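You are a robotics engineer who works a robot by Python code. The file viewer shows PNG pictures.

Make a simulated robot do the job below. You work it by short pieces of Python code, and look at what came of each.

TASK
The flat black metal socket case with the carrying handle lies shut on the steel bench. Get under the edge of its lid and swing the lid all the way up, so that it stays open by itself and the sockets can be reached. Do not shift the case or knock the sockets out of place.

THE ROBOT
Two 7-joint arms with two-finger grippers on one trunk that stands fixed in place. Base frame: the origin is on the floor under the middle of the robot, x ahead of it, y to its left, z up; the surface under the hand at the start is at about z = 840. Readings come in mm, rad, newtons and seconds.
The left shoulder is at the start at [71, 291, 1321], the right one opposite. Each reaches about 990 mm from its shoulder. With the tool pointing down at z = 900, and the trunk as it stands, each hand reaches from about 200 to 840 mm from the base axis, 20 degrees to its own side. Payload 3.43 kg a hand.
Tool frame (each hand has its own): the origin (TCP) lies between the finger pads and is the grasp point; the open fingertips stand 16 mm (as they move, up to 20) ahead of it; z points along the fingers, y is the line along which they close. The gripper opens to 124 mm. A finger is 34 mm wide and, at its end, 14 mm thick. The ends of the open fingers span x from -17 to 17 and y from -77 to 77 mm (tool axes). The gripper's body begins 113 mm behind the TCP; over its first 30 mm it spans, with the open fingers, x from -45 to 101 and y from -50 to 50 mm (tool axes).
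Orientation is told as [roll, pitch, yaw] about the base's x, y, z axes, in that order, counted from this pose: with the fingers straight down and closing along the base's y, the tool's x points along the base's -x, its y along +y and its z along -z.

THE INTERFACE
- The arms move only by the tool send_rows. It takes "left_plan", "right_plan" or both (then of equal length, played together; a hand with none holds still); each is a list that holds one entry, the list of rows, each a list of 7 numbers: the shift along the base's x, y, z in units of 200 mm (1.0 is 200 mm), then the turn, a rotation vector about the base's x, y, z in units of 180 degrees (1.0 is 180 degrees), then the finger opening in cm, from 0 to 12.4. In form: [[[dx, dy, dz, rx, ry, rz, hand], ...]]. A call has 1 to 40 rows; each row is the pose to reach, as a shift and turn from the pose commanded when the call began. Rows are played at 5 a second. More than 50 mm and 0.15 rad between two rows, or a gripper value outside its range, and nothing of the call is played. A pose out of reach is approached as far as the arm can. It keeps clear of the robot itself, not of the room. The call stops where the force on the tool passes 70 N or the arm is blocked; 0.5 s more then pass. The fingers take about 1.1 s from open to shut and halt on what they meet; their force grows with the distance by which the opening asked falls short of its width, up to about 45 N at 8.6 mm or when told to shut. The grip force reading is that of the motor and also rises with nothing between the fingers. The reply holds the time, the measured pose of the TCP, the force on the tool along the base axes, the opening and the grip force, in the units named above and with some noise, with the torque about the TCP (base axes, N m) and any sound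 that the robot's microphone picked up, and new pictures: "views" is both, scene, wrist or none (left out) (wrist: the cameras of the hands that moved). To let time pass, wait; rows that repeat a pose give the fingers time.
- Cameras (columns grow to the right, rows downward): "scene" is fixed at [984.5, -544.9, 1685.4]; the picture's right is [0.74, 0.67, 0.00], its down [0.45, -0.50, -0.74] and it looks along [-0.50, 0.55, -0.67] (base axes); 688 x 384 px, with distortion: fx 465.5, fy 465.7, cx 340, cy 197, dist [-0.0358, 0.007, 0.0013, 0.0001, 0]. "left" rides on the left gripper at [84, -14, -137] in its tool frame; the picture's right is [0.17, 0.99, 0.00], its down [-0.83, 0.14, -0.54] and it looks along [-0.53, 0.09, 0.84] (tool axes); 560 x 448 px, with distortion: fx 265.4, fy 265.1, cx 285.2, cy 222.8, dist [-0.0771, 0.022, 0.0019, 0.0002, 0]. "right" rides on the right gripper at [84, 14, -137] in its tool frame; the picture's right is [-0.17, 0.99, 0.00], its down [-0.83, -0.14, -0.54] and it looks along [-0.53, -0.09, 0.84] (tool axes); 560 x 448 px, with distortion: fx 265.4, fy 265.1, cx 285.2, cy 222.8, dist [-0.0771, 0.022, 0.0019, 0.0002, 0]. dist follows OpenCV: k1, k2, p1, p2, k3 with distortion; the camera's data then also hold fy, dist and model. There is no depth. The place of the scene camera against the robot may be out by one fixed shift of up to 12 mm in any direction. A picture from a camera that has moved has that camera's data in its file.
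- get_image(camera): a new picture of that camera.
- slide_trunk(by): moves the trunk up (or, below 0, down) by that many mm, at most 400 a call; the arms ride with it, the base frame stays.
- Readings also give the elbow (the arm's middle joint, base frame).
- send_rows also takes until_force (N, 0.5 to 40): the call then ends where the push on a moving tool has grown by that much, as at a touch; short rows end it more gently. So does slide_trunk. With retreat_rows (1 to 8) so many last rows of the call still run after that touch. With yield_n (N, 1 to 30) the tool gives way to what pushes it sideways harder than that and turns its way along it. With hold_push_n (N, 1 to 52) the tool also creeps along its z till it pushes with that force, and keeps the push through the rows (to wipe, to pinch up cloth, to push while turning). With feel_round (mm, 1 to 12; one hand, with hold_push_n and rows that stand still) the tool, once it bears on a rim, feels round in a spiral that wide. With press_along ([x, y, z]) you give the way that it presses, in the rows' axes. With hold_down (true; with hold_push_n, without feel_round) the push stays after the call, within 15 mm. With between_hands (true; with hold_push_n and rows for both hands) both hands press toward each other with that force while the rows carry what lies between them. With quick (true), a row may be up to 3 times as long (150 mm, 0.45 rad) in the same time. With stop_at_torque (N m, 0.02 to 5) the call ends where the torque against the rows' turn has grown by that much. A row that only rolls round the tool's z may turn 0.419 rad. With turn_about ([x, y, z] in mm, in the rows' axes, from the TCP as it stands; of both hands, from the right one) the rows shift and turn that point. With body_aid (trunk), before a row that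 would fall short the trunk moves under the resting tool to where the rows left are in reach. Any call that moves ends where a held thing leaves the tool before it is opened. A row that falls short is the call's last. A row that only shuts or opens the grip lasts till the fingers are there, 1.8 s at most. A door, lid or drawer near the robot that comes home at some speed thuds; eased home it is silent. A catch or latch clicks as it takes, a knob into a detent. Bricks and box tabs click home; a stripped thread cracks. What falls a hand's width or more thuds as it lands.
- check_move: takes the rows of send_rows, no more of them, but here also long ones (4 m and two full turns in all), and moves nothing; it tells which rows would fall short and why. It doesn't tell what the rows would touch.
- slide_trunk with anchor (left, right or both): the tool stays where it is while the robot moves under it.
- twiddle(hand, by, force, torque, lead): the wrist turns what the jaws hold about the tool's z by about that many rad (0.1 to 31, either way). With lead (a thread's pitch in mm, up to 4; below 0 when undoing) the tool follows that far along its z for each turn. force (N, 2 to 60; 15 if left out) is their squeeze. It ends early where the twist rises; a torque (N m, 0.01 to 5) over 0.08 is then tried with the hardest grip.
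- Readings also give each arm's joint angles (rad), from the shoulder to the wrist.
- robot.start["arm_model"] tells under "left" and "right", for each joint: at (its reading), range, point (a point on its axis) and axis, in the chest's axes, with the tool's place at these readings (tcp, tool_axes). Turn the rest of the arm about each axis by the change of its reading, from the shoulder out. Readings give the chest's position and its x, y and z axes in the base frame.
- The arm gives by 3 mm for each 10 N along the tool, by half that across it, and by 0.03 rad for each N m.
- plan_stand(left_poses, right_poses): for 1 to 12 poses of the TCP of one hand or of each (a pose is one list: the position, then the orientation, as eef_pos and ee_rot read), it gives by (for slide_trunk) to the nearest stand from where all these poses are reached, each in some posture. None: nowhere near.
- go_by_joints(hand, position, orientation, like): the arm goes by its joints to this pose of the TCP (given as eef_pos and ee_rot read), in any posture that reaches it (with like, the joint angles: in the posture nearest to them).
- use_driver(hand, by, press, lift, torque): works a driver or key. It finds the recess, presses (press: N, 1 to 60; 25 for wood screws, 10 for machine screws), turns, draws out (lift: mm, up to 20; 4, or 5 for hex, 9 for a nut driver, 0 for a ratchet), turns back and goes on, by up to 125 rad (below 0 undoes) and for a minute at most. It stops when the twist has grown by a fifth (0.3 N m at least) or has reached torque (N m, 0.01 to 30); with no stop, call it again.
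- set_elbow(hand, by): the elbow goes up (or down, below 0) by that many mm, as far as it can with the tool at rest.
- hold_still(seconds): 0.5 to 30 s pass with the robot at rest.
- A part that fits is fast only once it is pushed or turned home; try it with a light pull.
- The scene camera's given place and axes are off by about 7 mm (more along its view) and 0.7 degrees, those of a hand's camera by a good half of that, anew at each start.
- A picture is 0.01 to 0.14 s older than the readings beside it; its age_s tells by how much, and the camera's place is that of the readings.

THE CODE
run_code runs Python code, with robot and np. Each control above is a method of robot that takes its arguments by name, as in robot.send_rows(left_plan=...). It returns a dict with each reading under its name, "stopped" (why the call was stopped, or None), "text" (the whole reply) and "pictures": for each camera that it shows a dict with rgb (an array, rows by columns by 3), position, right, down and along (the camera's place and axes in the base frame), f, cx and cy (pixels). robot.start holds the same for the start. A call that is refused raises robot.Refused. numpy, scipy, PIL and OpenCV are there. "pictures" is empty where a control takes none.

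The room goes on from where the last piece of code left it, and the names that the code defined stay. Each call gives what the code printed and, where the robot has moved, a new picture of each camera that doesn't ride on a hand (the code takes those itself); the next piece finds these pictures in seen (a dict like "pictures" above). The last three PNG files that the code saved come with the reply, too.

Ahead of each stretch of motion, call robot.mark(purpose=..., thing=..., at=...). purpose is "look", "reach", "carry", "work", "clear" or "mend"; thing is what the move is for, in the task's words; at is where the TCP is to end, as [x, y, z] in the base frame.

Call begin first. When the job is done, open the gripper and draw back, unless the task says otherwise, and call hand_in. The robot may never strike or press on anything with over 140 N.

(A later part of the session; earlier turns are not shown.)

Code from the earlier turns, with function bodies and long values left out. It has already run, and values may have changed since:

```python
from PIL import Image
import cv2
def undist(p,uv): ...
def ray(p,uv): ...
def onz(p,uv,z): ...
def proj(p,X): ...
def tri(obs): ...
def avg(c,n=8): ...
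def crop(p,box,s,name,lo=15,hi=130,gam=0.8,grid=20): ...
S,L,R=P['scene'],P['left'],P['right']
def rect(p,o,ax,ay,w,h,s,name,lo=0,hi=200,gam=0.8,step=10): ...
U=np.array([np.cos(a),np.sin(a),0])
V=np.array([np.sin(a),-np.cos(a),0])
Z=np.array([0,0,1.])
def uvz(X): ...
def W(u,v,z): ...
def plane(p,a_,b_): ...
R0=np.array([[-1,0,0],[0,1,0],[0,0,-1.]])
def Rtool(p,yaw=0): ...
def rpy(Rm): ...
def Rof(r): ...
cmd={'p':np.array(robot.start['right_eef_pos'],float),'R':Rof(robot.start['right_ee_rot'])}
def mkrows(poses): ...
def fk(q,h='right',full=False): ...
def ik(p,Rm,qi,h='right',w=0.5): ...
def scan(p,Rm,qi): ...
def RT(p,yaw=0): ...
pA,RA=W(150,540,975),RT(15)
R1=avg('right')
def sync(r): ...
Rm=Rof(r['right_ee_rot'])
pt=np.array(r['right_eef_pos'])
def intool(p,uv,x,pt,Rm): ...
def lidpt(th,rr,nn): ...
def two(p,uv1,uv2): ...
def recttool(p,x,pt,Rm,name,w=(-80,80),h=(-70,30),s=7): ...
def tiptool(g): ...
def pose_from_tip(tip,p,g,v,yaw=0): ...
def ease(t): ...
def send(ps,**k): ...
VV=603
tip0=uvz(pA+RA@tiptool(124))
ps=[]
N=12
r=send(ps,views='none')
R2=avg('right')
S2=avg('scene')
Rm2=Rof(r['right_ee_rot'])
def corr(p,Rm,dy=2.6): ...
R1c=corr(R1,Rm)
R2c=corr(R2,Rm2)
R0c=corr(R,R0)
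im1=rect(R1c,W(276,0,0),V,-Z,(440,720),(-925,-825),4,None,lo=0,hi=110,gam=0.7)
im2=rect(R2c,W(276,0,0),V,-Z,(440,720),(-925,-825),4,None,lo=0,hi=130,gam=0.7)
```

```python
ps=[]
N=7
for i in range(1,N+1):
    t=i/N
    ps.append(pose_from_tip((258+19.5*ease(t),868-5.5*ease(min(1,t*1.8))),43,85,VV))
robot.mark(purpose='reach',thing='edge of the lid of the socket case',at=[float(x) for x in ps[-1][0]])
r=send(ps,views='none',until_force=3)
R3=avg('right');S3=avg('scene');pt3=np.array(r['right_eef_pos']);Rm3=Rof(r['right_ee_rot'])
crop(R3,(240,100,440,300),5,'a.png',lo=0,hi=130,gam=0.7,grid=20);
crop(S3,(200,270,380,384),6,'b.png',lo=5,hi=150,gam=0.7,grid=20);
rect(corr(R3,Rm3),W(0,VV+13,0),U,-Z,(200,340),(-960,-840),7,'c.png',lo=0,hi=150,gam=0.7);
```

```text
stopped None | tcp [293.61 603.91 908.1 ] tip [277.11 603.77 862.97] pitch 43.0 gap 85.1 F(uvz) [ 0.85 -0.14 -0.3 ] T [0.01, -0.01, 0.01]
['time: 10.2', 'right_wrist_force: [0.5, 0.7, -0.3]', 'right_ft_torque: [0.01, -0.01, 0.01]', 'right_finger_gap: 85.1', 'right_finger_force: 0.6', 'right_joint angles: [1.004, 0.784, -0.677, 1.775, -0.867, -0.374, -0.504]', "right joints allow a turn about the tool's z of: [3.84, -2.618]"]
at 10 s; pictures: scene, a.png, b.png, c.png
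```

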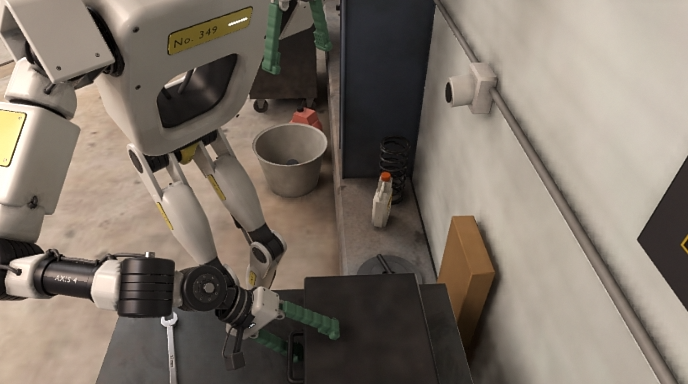

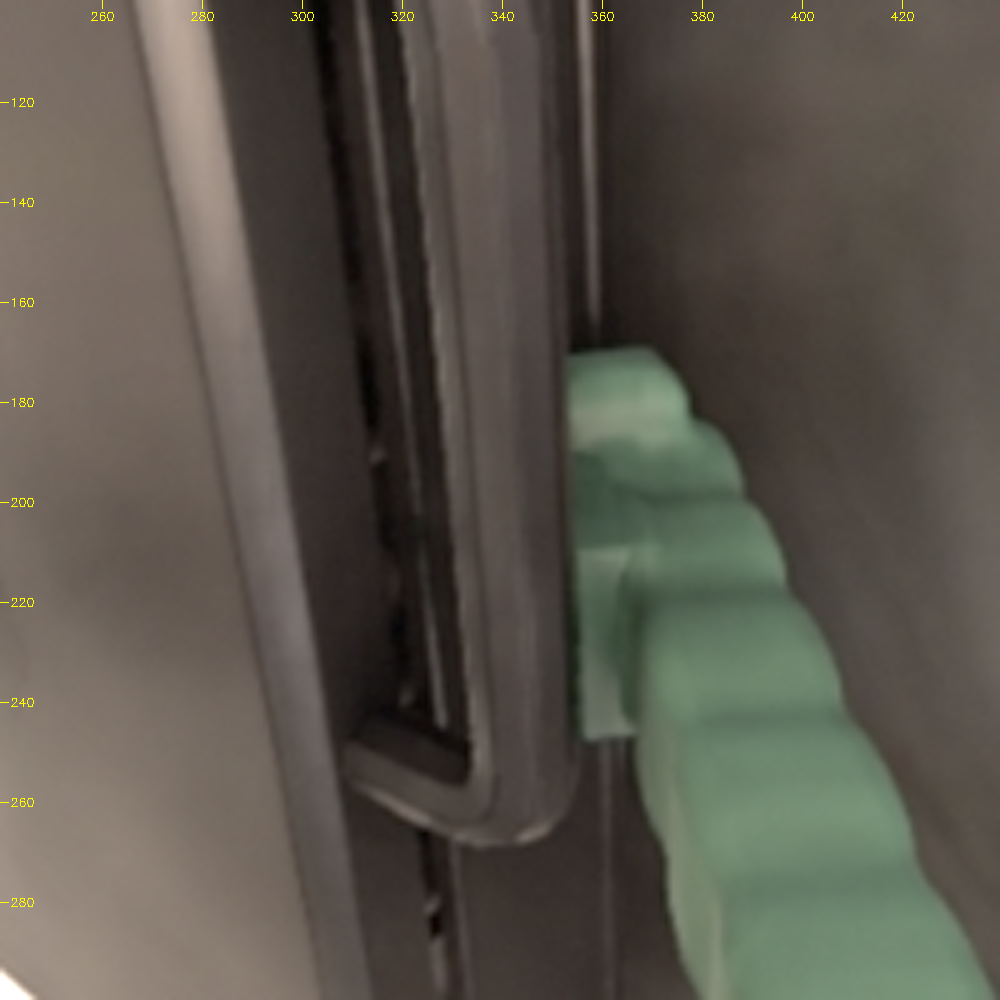

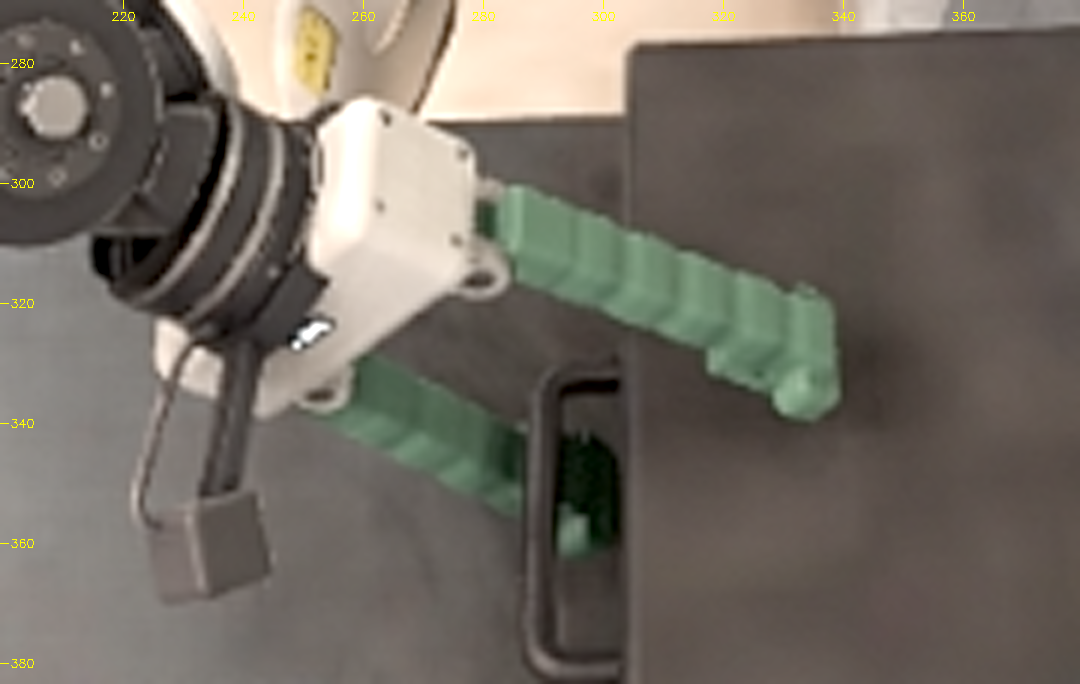

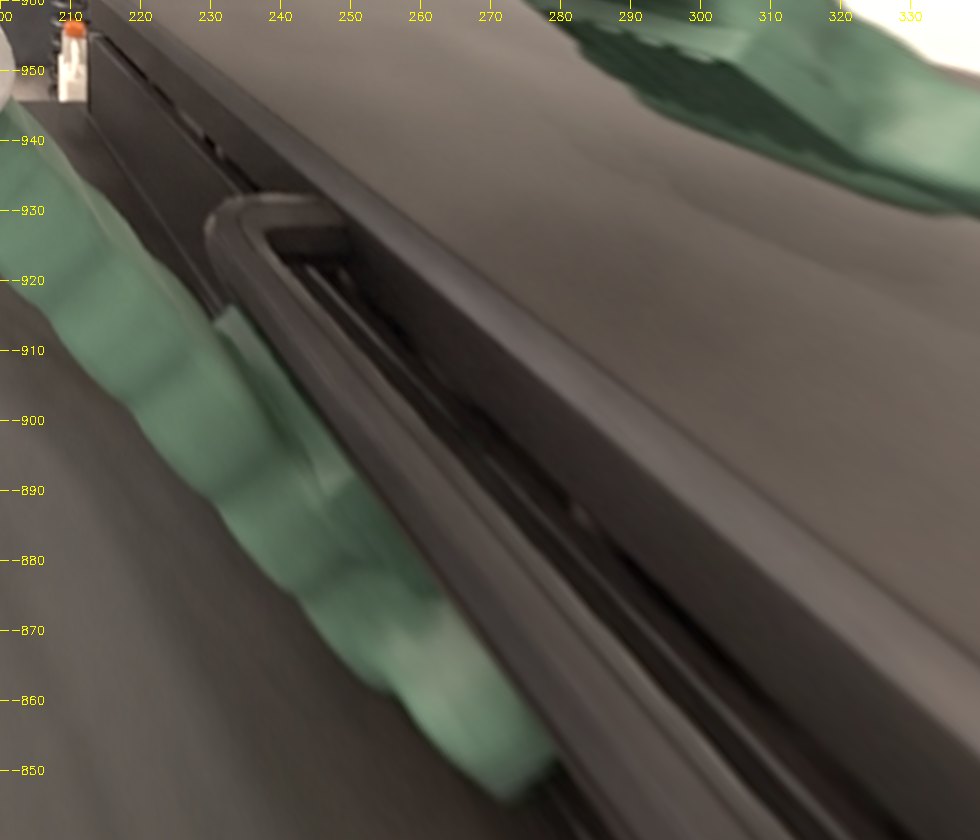

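```python
H=np.array([508.,888.])
def alpha(g): return 16-0.243*(124-g)
def pose_from_pad(ptuz,d,p,g,v):
    pf=np.deg2rad(p+alpha(g))
    return pose_from_tip(np.array(ptuz)+d*np.array([np.cos(pf),-np.sin(pf)]),p,g,v)
heel0=np.array([277.5,862.5])-38*np.array([np.cos(np.deg2rad(43+alpha(85))),-np.sin(np.deg2rad(43+alpha(85)))])
print(heel0)
rr=H[0]-heel0[0]
th0=np.rad2deg(np.arcsin((heel0[1]-H[1]-10)/rr))
ths=th0+np.cumsum([0.4,0.6,0.8,1.0]+[1.1]*20+[0.9,0.6])
ps=[]
for th in ths:
    s=ease(np.clip((th-6)/(ths[-1]-6),0,1))
    ps.append(pose_from_pad(lidpt(th,rr,10),38,43-7*s,85-25*s,VV))
for th,(p_,R_,g) in list(zip(ths,ps))[::3]: print(round(th,1),uvz(p_+R_@tiptool(g)),round(g))
print(robot.check_move(right_plan=[mkrows(ps)])['text'])
robot.mark(purpose='work',thing='lid of the socket case',at=[float(x) for x in ps[-1][0]])
r=send(ps,views='none',until_force=12)
R4=avg('right');S4=avg('scene');pt4=np.array(r['right_eef_pos']);Rm4=Rof(r['right_ee_rot'])
crop(R4,(0,0,560,448),2,'a.png',lo=5,hi=180,gam=0.7,grid=40);
crop(S4,(200,200,480,384),4,'b.png',lo=5,hi=150,gam=0.7,grid=20);
rect(corr(R4,Rm4),W(0,VV+13,0),U,-Z,(240,380),(-1060,-940),7,'c.png',lo=0,hi=150,gam=0.7);
```

```text
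[252.83 891.41]
-1.1 [277.36 603.   864.28] 85
1.3 [277.8  603.   874.97] 85
4.6 [279.13 603.   889.61] 85
7.9 [281.5  603.   904.32] 84
11.2 [285.54 603.   919.63] 80
14.5 [290.86 603.   935.3 ] 74
17.8 [297.02 603.   950.91] 68
21.1 [303.61 603.   965.99] 63
24.2 [309.95 603.   979.2 ] 60
every row is in reach
stopped None | tcp [ 313.97  603.7  1016.5 ] tip [310.81 603.76 979.95] pitch 36.0 gap 60.4 F(uvz) [-0.99 -0.   -2.1 ] T [-0.04, 0.02, -0.03]
['time: 15.9', 'right_wrist_force: [-0.7, -0.7, -2.1]', 'right_ft_torque: [-0.04, 0.02, -0.03]', 'right_finger_gap: 60.4', 'right_finger_force: 1.2', 'right_joint angles: [1.101, 0.808, -0.597, 1.906, -0.951, -0.354, -0.337]', "right joints allow a turn about the tool's z of: [3.491, -2.793]"]
at 16 s; pictures: scene, a.png, b.png, c.png
```

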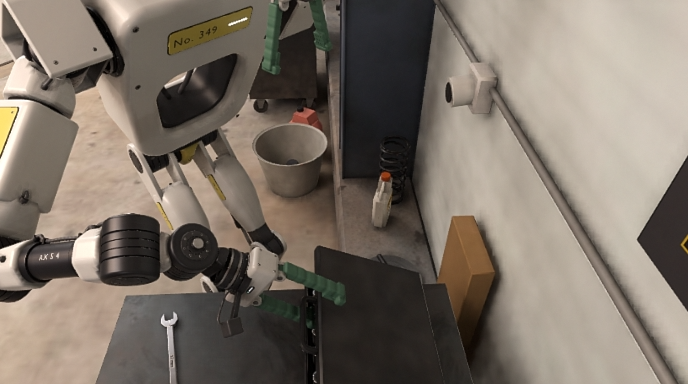

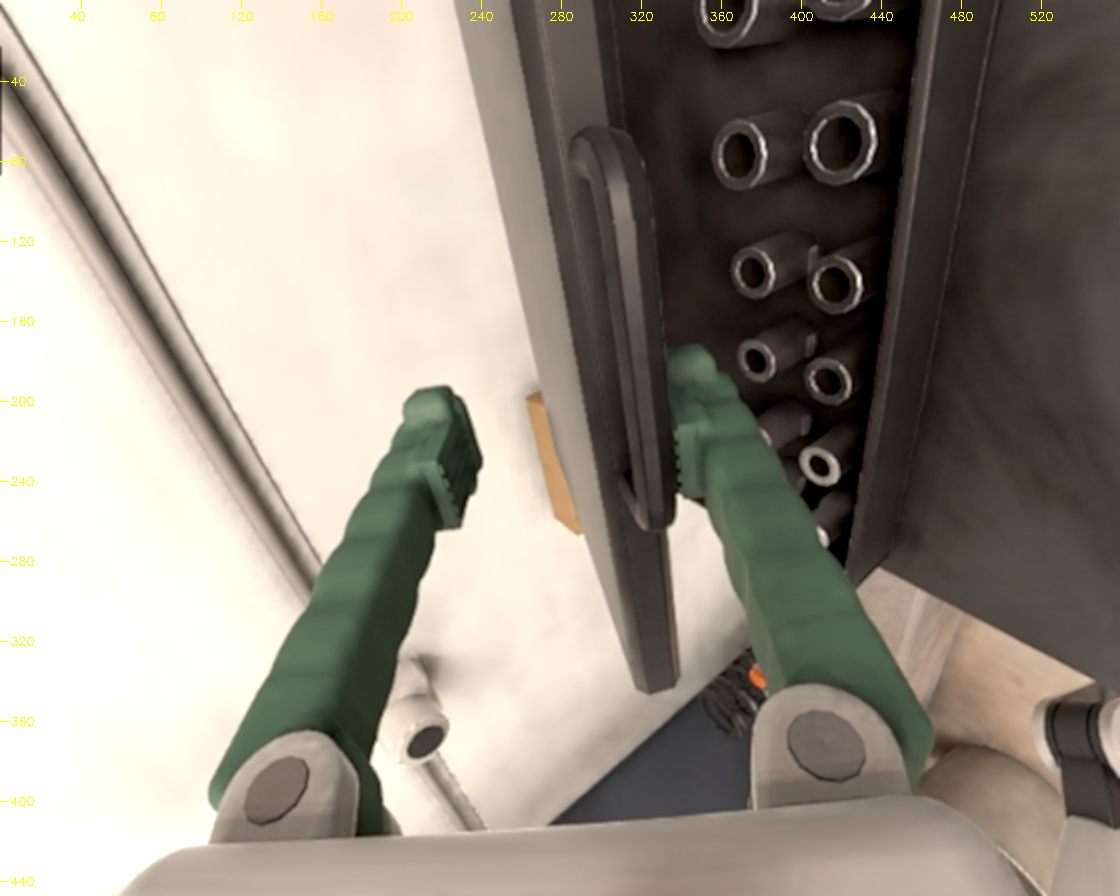

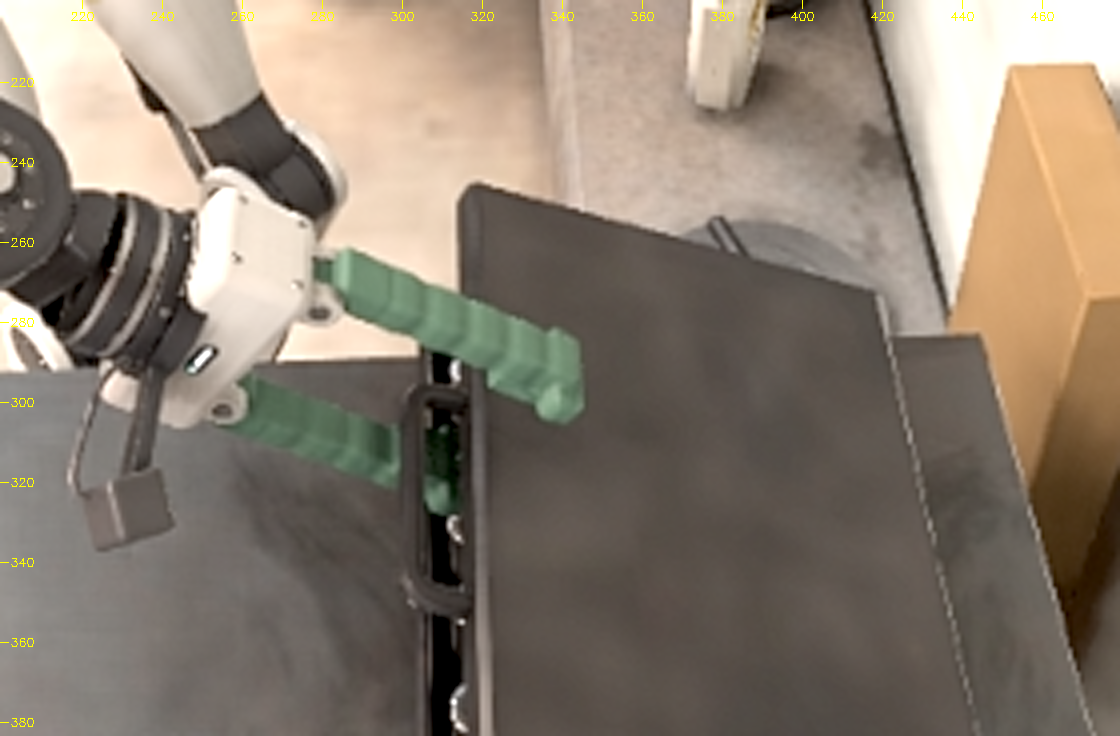

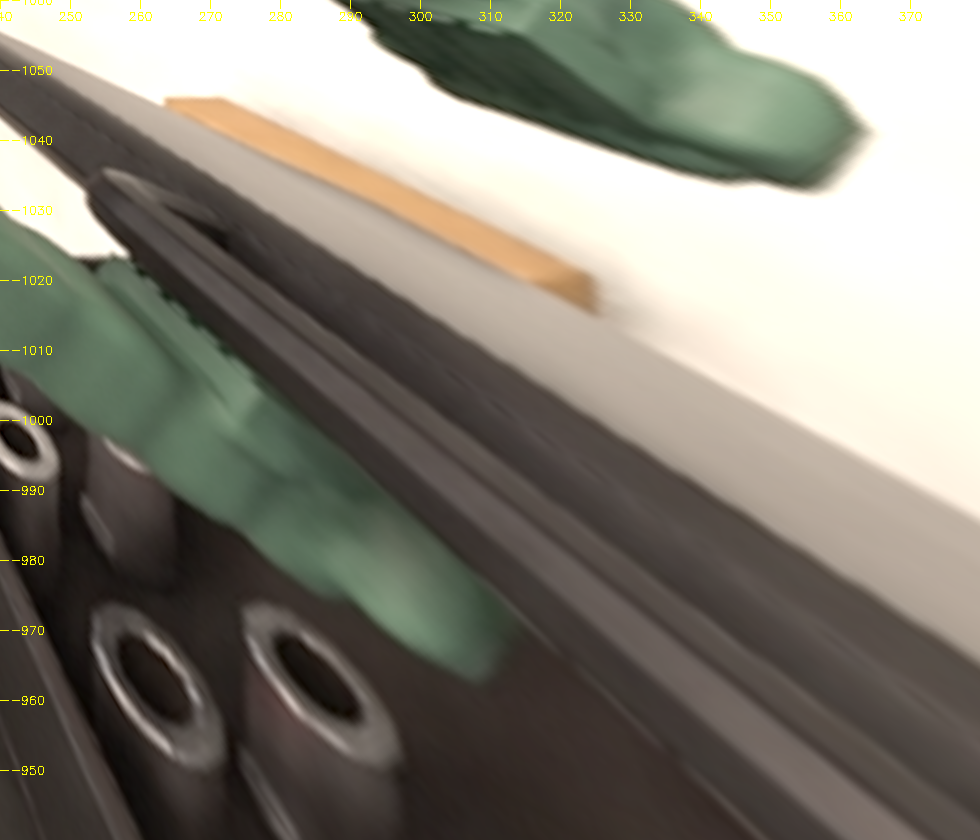

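```python
a1=rect(corr(R3,Rm3),W(0,462,0),U,-Z,(250,530),(-1040,-830),4,'a.png',lo=0,hi=170,gam=0.7,step=20)
a2=rect(corr(R4,Rm4),W(0,462,0),U,-Z,(250,530),(-1040,-830),4,'b.png',lo=0,hi=170,gam=0.7,step=20)
crop(R4,(260,40,400,360),3,'c.png',lo=0,hi=130,gam=0.7,grid=20);
print(uvz(corr(R4,Rm4)['position']))
```

```text
[ 193.07  686.72 1083.9 ]
at 16 s; pictures: a.png, b.png, c.png
```

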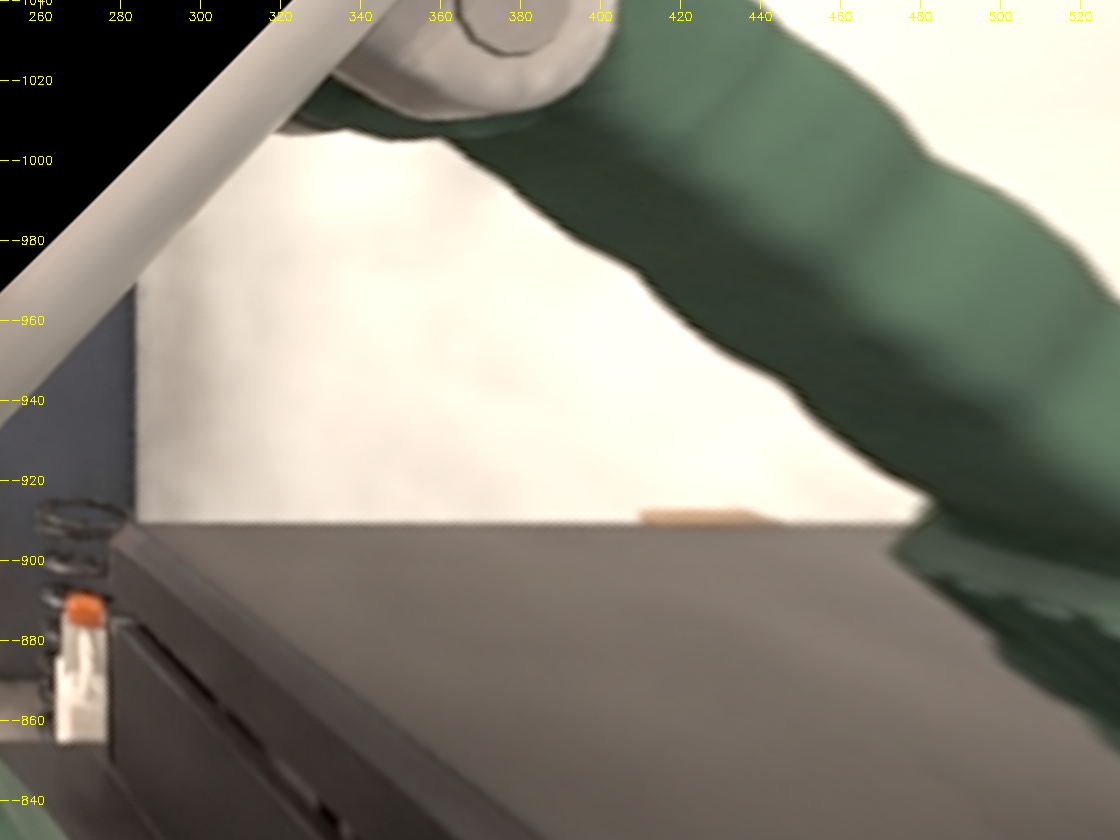

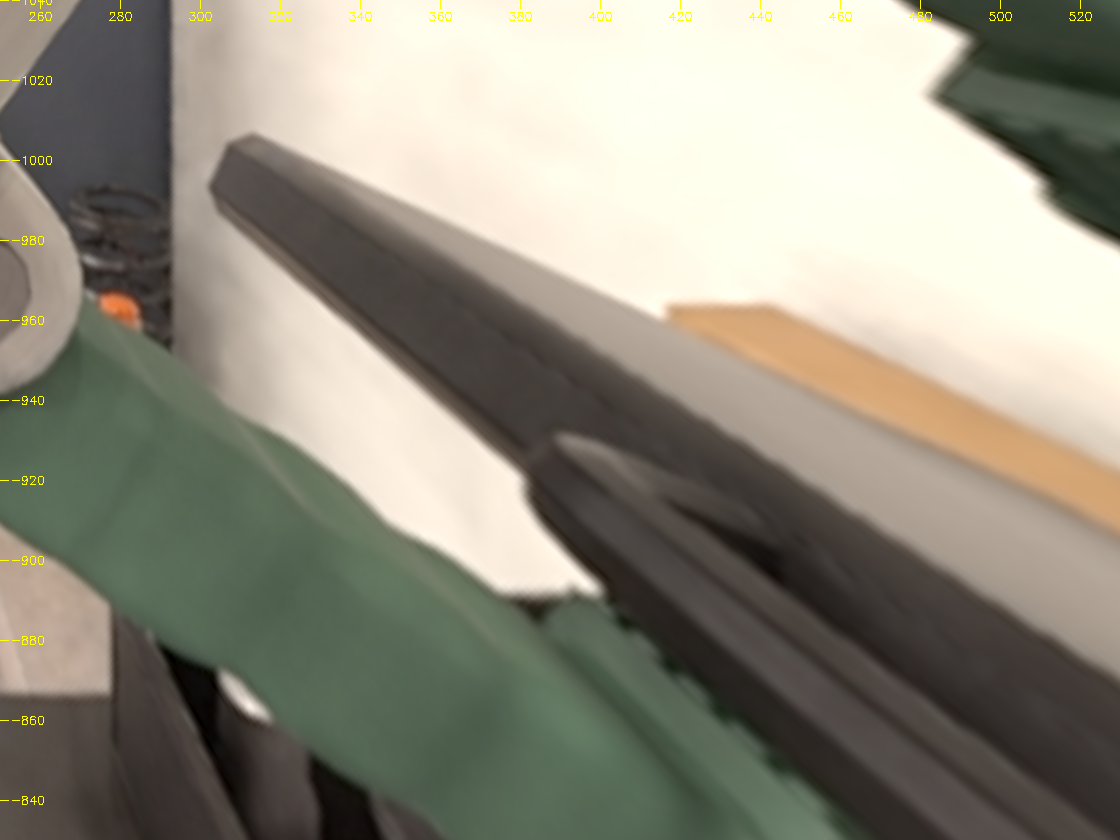

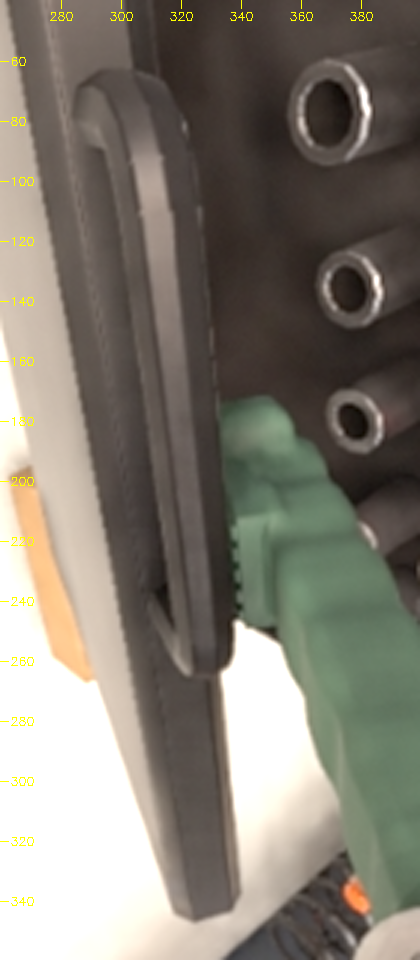

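```python
H=np.array([510.,888.5])
def plan(th,pe):
    p=np.interp(th,[25,45,100,130],[36,36,pe,pe])
    return pose_from_tip(lidpt(th,np.interp(th,[25,35,60],[219.5,219,214]),np.interp(th,[25,36],[-1.5,2])),p,np.interp(th,[25,70],[60,56]),VV)
for pe in (50,55,60,65):
    ps=[plan(th,pe) for th in range(30,125,5)]
    print(pe,robot.check_move(right_plan=[mkrows(ps)])['text'])
    ps=[plan(th,pe) for th in (70,90,100,110,115)]
    print(robot.plan_stand(right_poses=[[float(x) for x in list(p_)+list(rpy(R_))] for p_,R_,g in ps])['text'])
print(list(enumerate(range(30,125,5),1)))
```

```text
50 every row is in reach
by: -100.0
55 right hand would fall short: row 19 (row 19: the arm would meet the robot's body; short by 9.0 mm and 0.0 rad; another posture of the arm reaches the last pose; with body_aid the robot looks for a place from which the rows are in reach)
by: None
60 right hand would fall short: row 17, 18, 19 (row 17: the arm would meet the robot's body; short by 17.0 mm and 0.0 rad; the last pose is in reach with the trunk moved by -100.0 mm; with body_aid the robot looks for a place from which the rows are in reach)
by: None
65 right hand would fall short: row 15, 16, 17, 18, 19 (row 15: the arm would meet the robot's body; short by 16.0 mm and 0.035 rad; no clear posture reaches the last pose from here; it does with the tool turned by [0.035, -0.506, -0.157] rad about the base axes; with body_aid the robot looks for a place from which the rows are in reach)
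by: None
[(1, 30), (2, 35), (3, 40), (4, 45), (5, 50), (6, 55), (7, 60), (8, 65), (9, 70), (10, 75), (11, 80), (12, 85), (13, 90), (14, 95), (15, 100), (16, 105), (17, 110), (18, 115), (19, 120)]
at 16 s; pictures: scene
```

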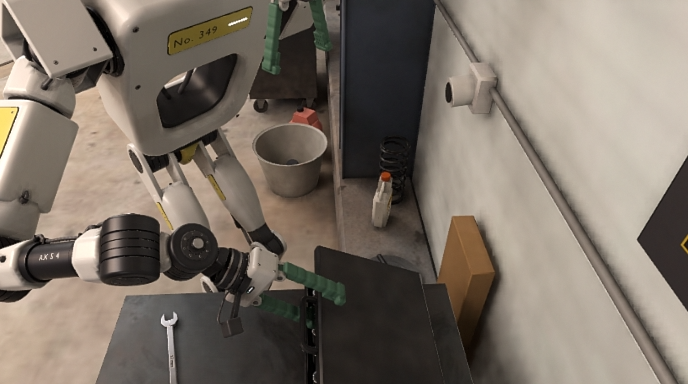

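```python
N=24
ts=np.linspace(0,1,N+1)[1:]
prof=lambda t:0.5*t+0.5*ease(t)
ths=25+(70-25)*prof(ts)
ps=[plan(th,55) for th in ths]
print(uvz(cmd['p']),uvz(plan(25,55)[0]),uvz(ps[-1][0]))
robot.mark(purpose='work',thing='lid of the socket case',at=[float(x) for x in ps[-1][0]])
r=send(ps,views='none',until_force=8)
R5=avg('right');S5=avg('scene');L5=avg('left');pt5=np.array(r['right_eef_pos']);Rm5=Rof(r['right_ee_rot'])
crop(R5,(0,0,560,448),2,'a.png',lo=5,hi=180,gam=0.7,grid=40);
crop(S5,(200,170,480,384),4,'b.png',lo=5,hi=150,gam=0.7,grid=20);
crop(L5,(20,120,320,380),4,'c.png',lo=5,hi=150,gam=0.7,grid=20);
```

```text
[ 314.2   603.   1017.98] [ 313.46  603.   1016.28] [ 445.75  603.   1124.24]
stopped None | tcp [ 447.12  602.82 1122.8 ] tip [ 439.73  602.83 1088.54] pitch 44.7 gap 56.8 F(uvz) [-1.06 -1.21 -0.5 ] T [-0.03, 0.07, 0.0]
['time: 23.6', 'right_wrist_force: [-1.6, 0.1, -0.5]', 'right_ft_torque: [-0.03, 0.07, 0.0]', 'right_finger_gap: 56.8', 'right_finger_force: 0.6', 'right_joint angles: [1.681, 0.489, -0.86, 1.501, -1.257, -0.372, -0.099]', "right joints allow a turn about the tool's z of: [3.142, -3.142]"]
at 24 s; pictures: scene, a.png, b.png, c.png
```

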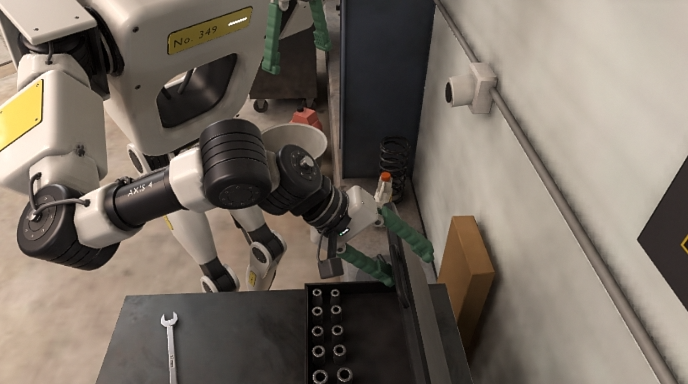

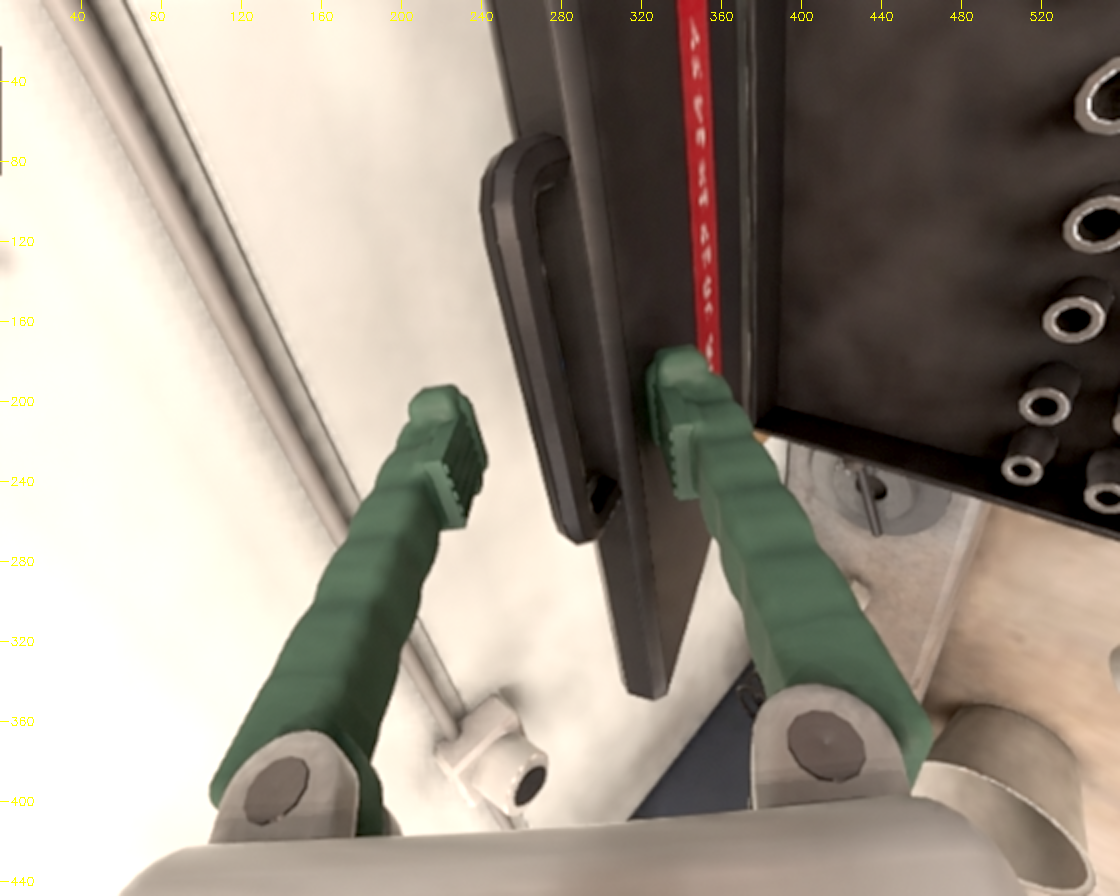

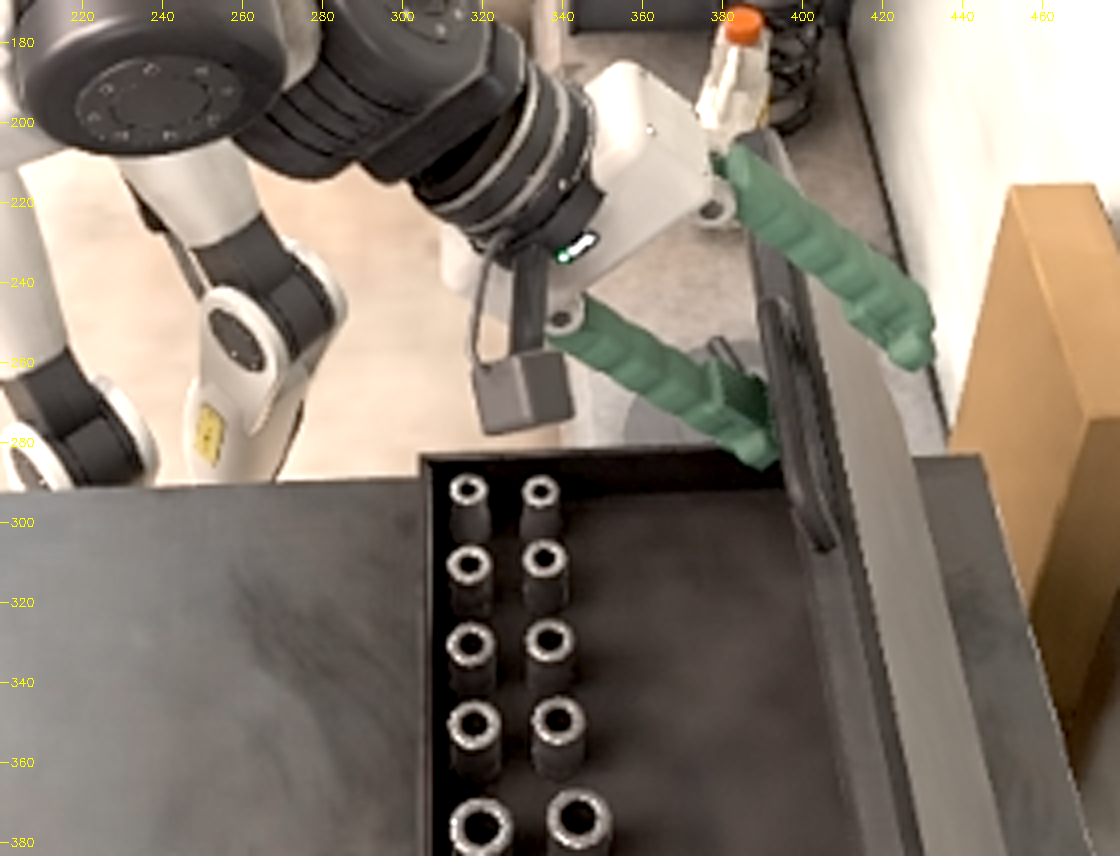

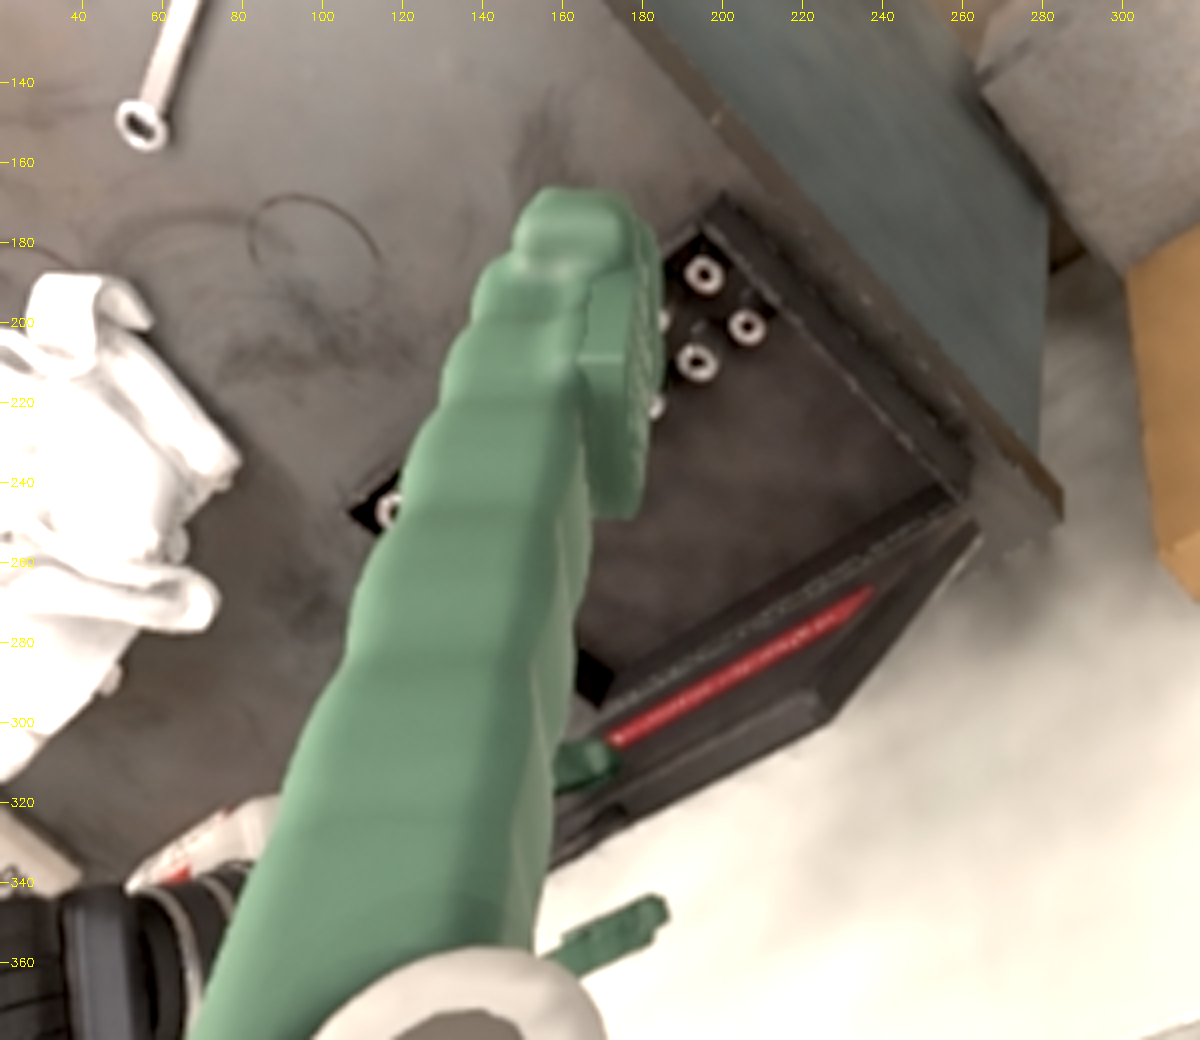

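```python
a2=rect(corr(R5,Rm5),W(0,462,0),U,-Z,(380,560),(-1150,-860),4,'a.png',lo=0,hi=170,gam=0.7,step=20)
im=crop(R5,(180,40,400,360),3,None,lo=0,hi=130,gam=0.7,grid=20)
def overlay(im,p,box,s,th,col=(0,255,0)):
    def line(rr,nn,v0,v1,c):
        q=lidpt(th,rr,nn);pts=proj(p,[W(q[0],v,q[1]) for v in np.linspace(v0,v1,12)])
        pts=((pts-np.array(box[:2])+0.5)*s).astype(np.int32)
        for a_ in pts: cv2.circle(im,tuple(int(x) for x in a_),2,c,-1)
    line(228,1.5,462,700,col);line(232,4.5,462,700,(0,255,255));line(232,16,462,700,(255,0,255));line(261,13.5,590,670,(255,255,0))
    return im
Image.fromarray(overlay(im,corr(R5,Rm5),(180,40),3,70)).save('b.png')
print(lidpt(70,232,4.5),lidpt(70,232,16),lidpt(70,228,1.5))
```

```text
[ 434.88 1108.05] [ 445.69 1111.98] [ 433.43 1103.26]
at 24 s; pictures: a.png, b.png
```

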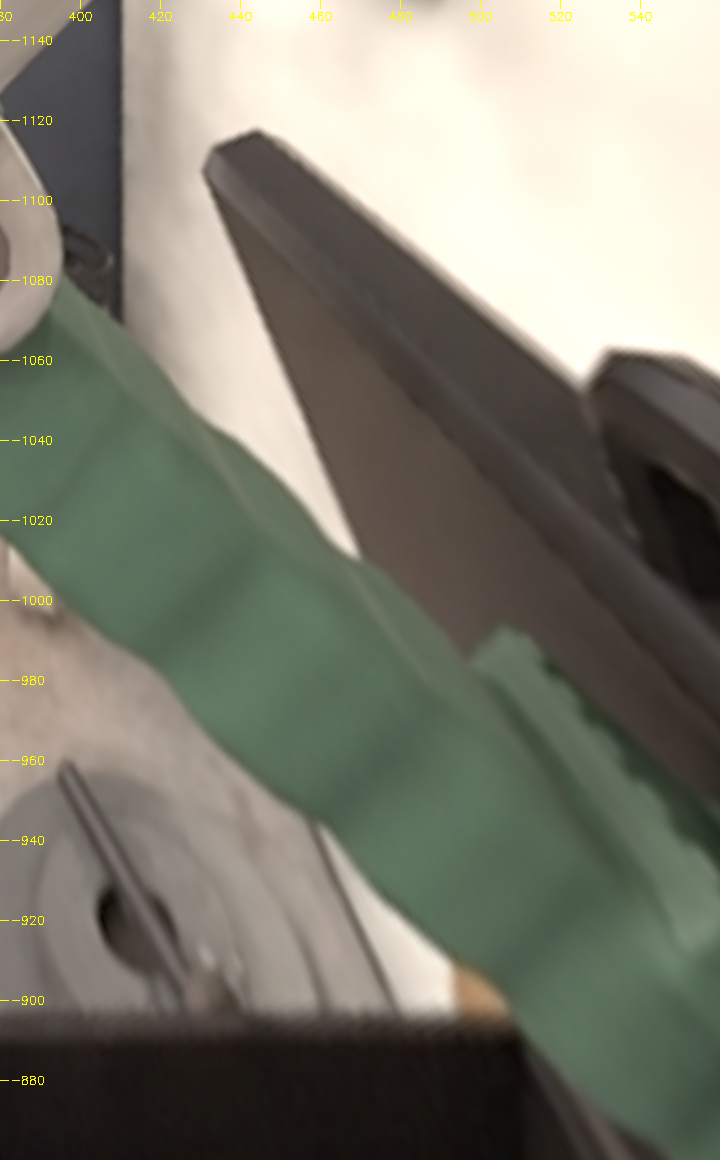

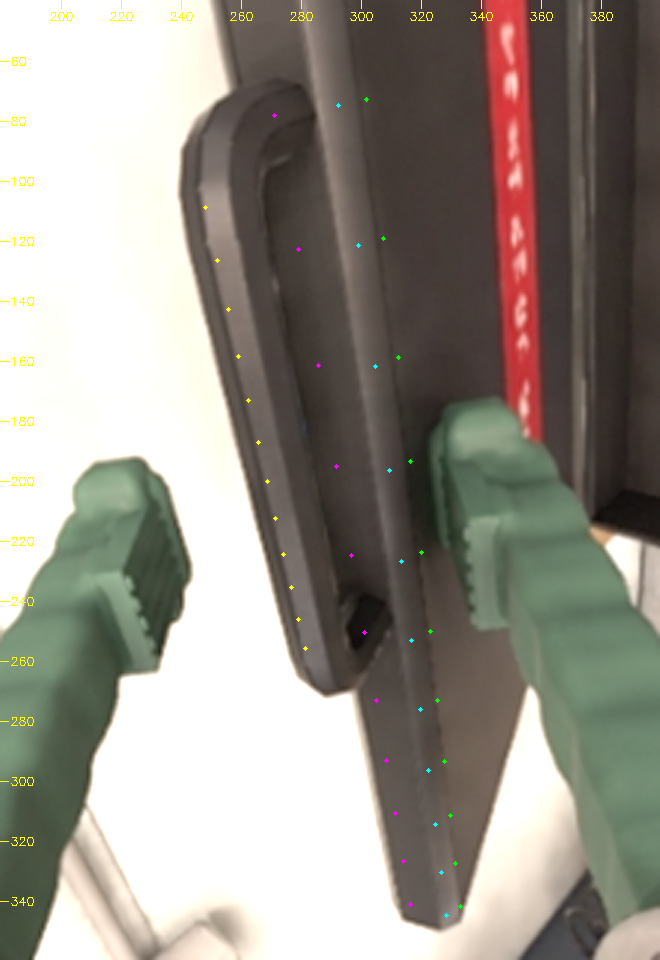

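```python
H=np.array([517.5,888.5])
def plan2(th,g=56):
    p=np.interp(th,[68,95,130],[44.7,55,55])
    return pose_from_tip(lidpt(th,215,1.7),p,g,VV)
print(uvz(cmd['p']),uvz(plan2(68.2)[0]))
print(robot.check_move(right_plan=[mkrows([plan2(th,58) for th in range(70,121,5)])])['text'])
N=16
ts=np.linspace(0,1,N+1)[1:]
ths=68.2+(89-68.2)*np.sin(ts*np.pi/2*0.93)/np.sin(np.pi/2*0.93)
ps=[plan2(th,56.8) for th in ths]
robot.mark(purpose='work',thing='lid of the socket case',at=[float(x) for x in ps[-1][0]])
r=send(ps,views='none',until_force=3)
def look(r,th):
    global Rk,Sk,Lk,Rmk
    Rk=avg('right');Sk=avg('scene');Lk=avg('left');Rmk=Rof(r['right_ee_rot'])
    crop(Rk,(0,0,560,448),2,'a.png',lo=5,hi=180,gam=0.7,grid=40);
    crop(Sk,(280,150,560,384),4,'b.png',lo=5,hi=150,gam=0.7,grid=20);
    c=lidpt(th,239.5,10)
    rect(corr(Rk,Rmk),W(0,462,0),U,-Z,(int(c[0]-90),int(c[0]+70)),(-1150,-940),4,'c.png',lo=0,hi=170,gam=0.7,step=20)
    print('expected face corners',lidpt(th,239.5,4.5),lidpt(th,239.5,16))
look(r,89)
```

```text
[ 445.75  603.   1124.24] [ 446.38  603.   1122.7 ]
right hand would fall short: row 10, 11 (row 10: the arm would meet the robot's body; short by 8.0 mm and 0.0 rad; another posture of the arm reaches the last pose; with body_aid the robot looks for a place from which the rows are in reach)
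stopped None | tcp [ 526.39  603.16 1136.3 ] tip [ 514.34  603.11 1103.53] pitch 52.9 gap 56.5 F(uvz) [ 0.57 -0.28 -0.6 ] T [0.01, -0.01, 0.0]
['time: 27.9', 'right_wrist_force: [0.2, 0.6, -0.6]', 'right_ft_torque: [0.01, -0.01, 0.0]', 'right_finger_gap: 56.5', 'right_finger_force: 0.0', 'right_joint angles: [1.927, 0.215, -1.04, 0.974, -1.281, -0.283, -0.204]', "right joints allow a turn about the tool's z of: [3.316, -3.665]"]
expected face corners [ 517.82 1128.04] [ 529.32 1128.24]
at 28 s; pictures: scene, a.png, b.png, c.png
```

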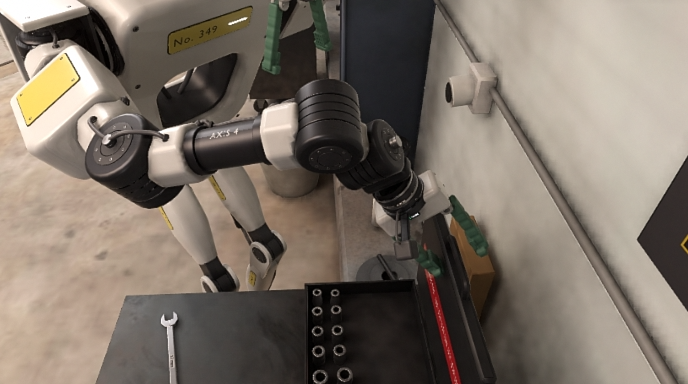

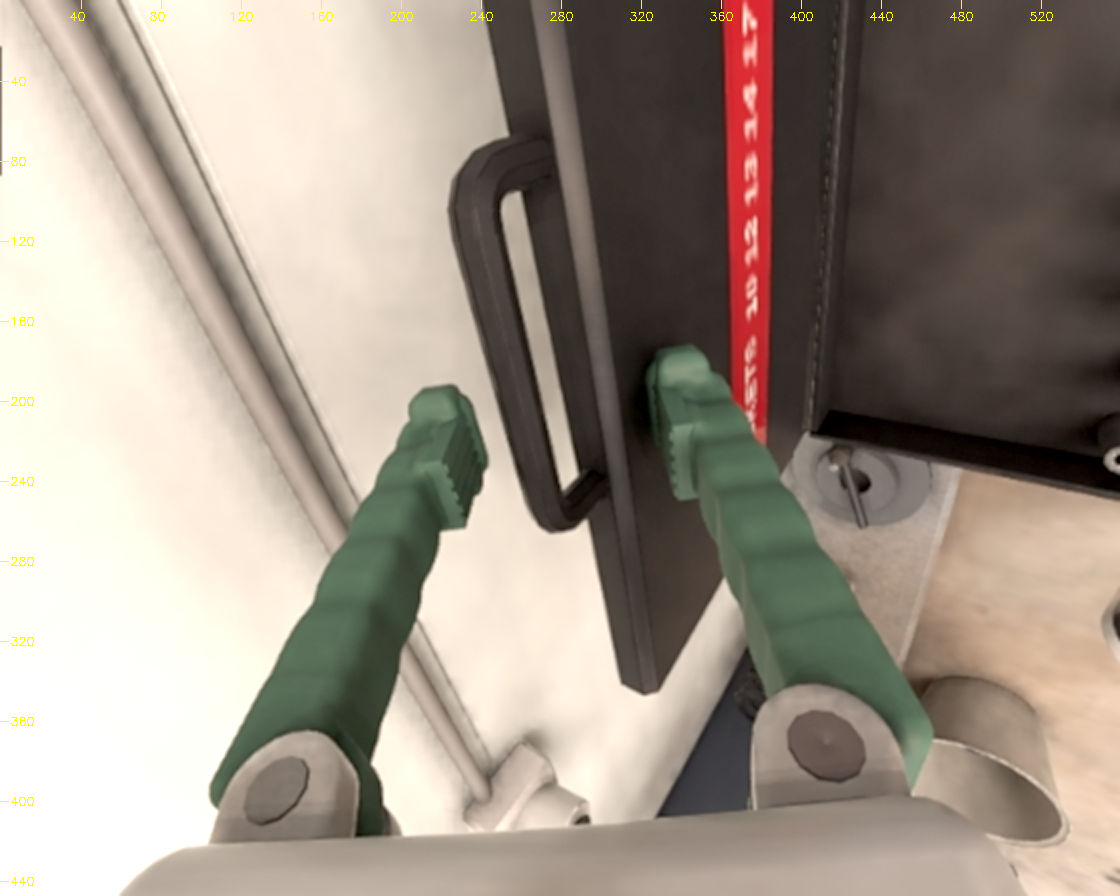

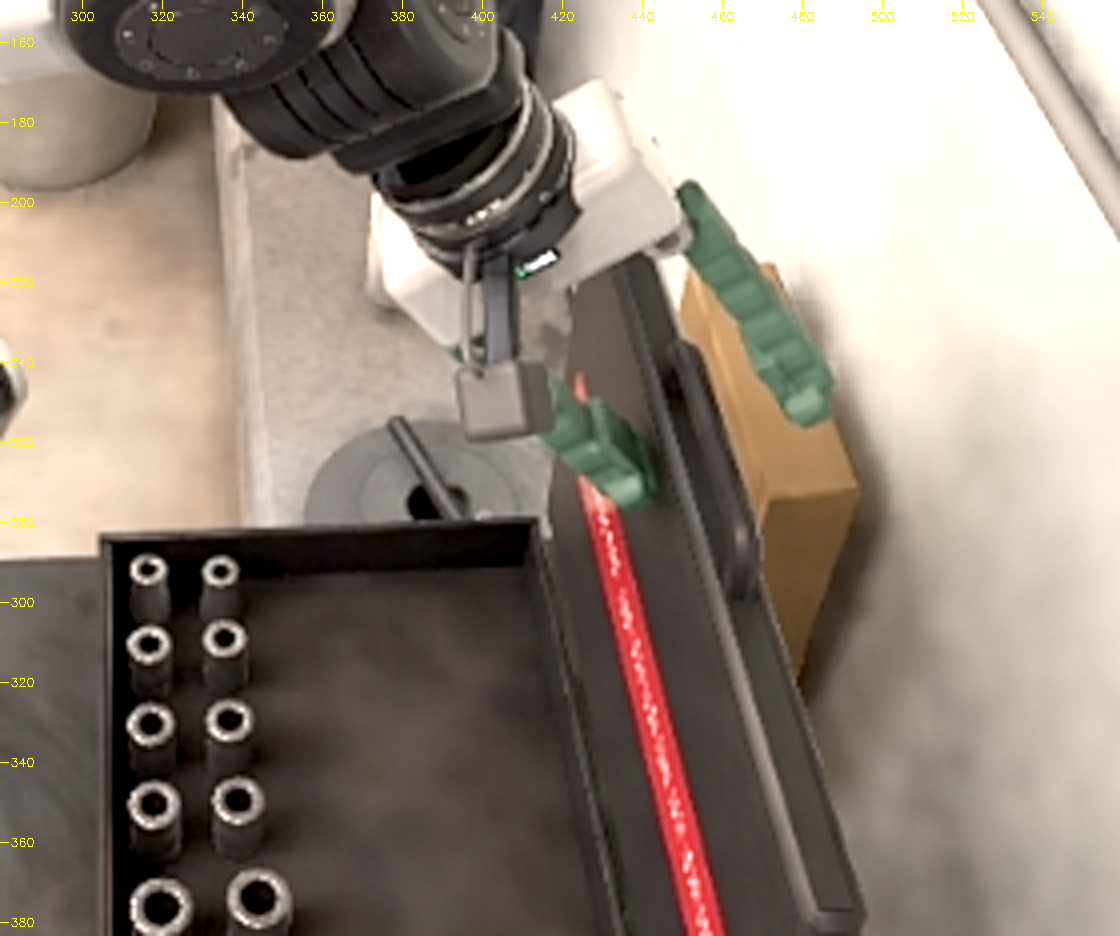

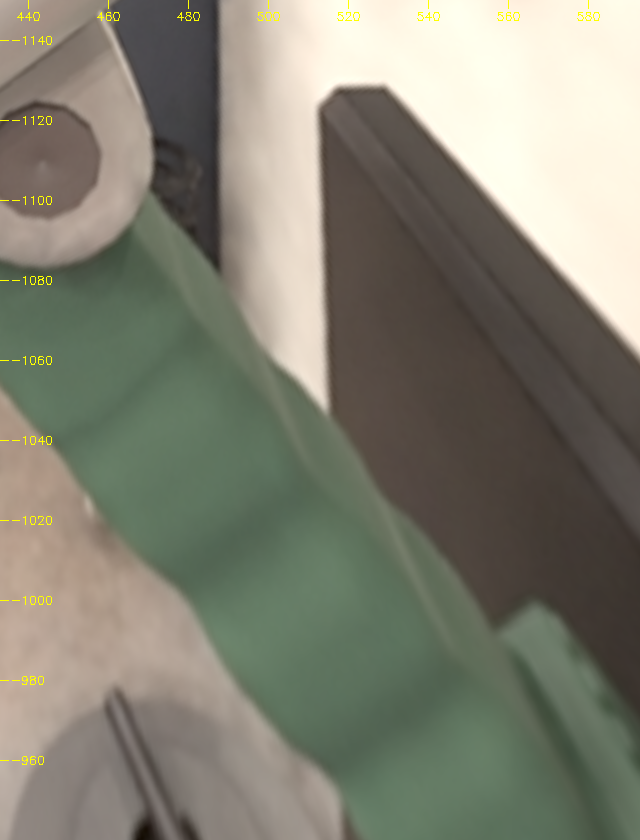

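```python
ths=np.linspace(89,100,27)[1:]
ps=[plan2(th,56.8) for th in ths]
robot.mark(purpose='work',thing='lid of the socket case',at=[float(x) for x in ps[-1][0]])
r=send(ps,views='none',until_force=2)
look(r,100)
```

```text
stopped None | tcp [ 569.74  602.82 1132.7 ] tip [ 556.38  602.93 1100.44] pitch 55.2 gap 56.5 F(uvz) [-0.57  0.42  0.1 ] T [0.01, 0.04, 0.01]
['time: 33.6', 'right_wrist_force: [-0.1, -0.7, 0.1]', 'right_ft_torque: [0.01, 0.04, 0.01]', 'right_finger_gap: 56.5', 'right_finger_force: 0.0', 'right_joint angles: [2.026, 0.017, -1.122, 0.564, -1.225, -0.194, -0.368]', "right joints allow a turn about the tool's z of: [4.712, -3.665]"]
expected face corners [ 563.52 1123.58] [ 574.85 1121.58]
at 34 s; pictures: scene, a.png, b.png, c.png
```

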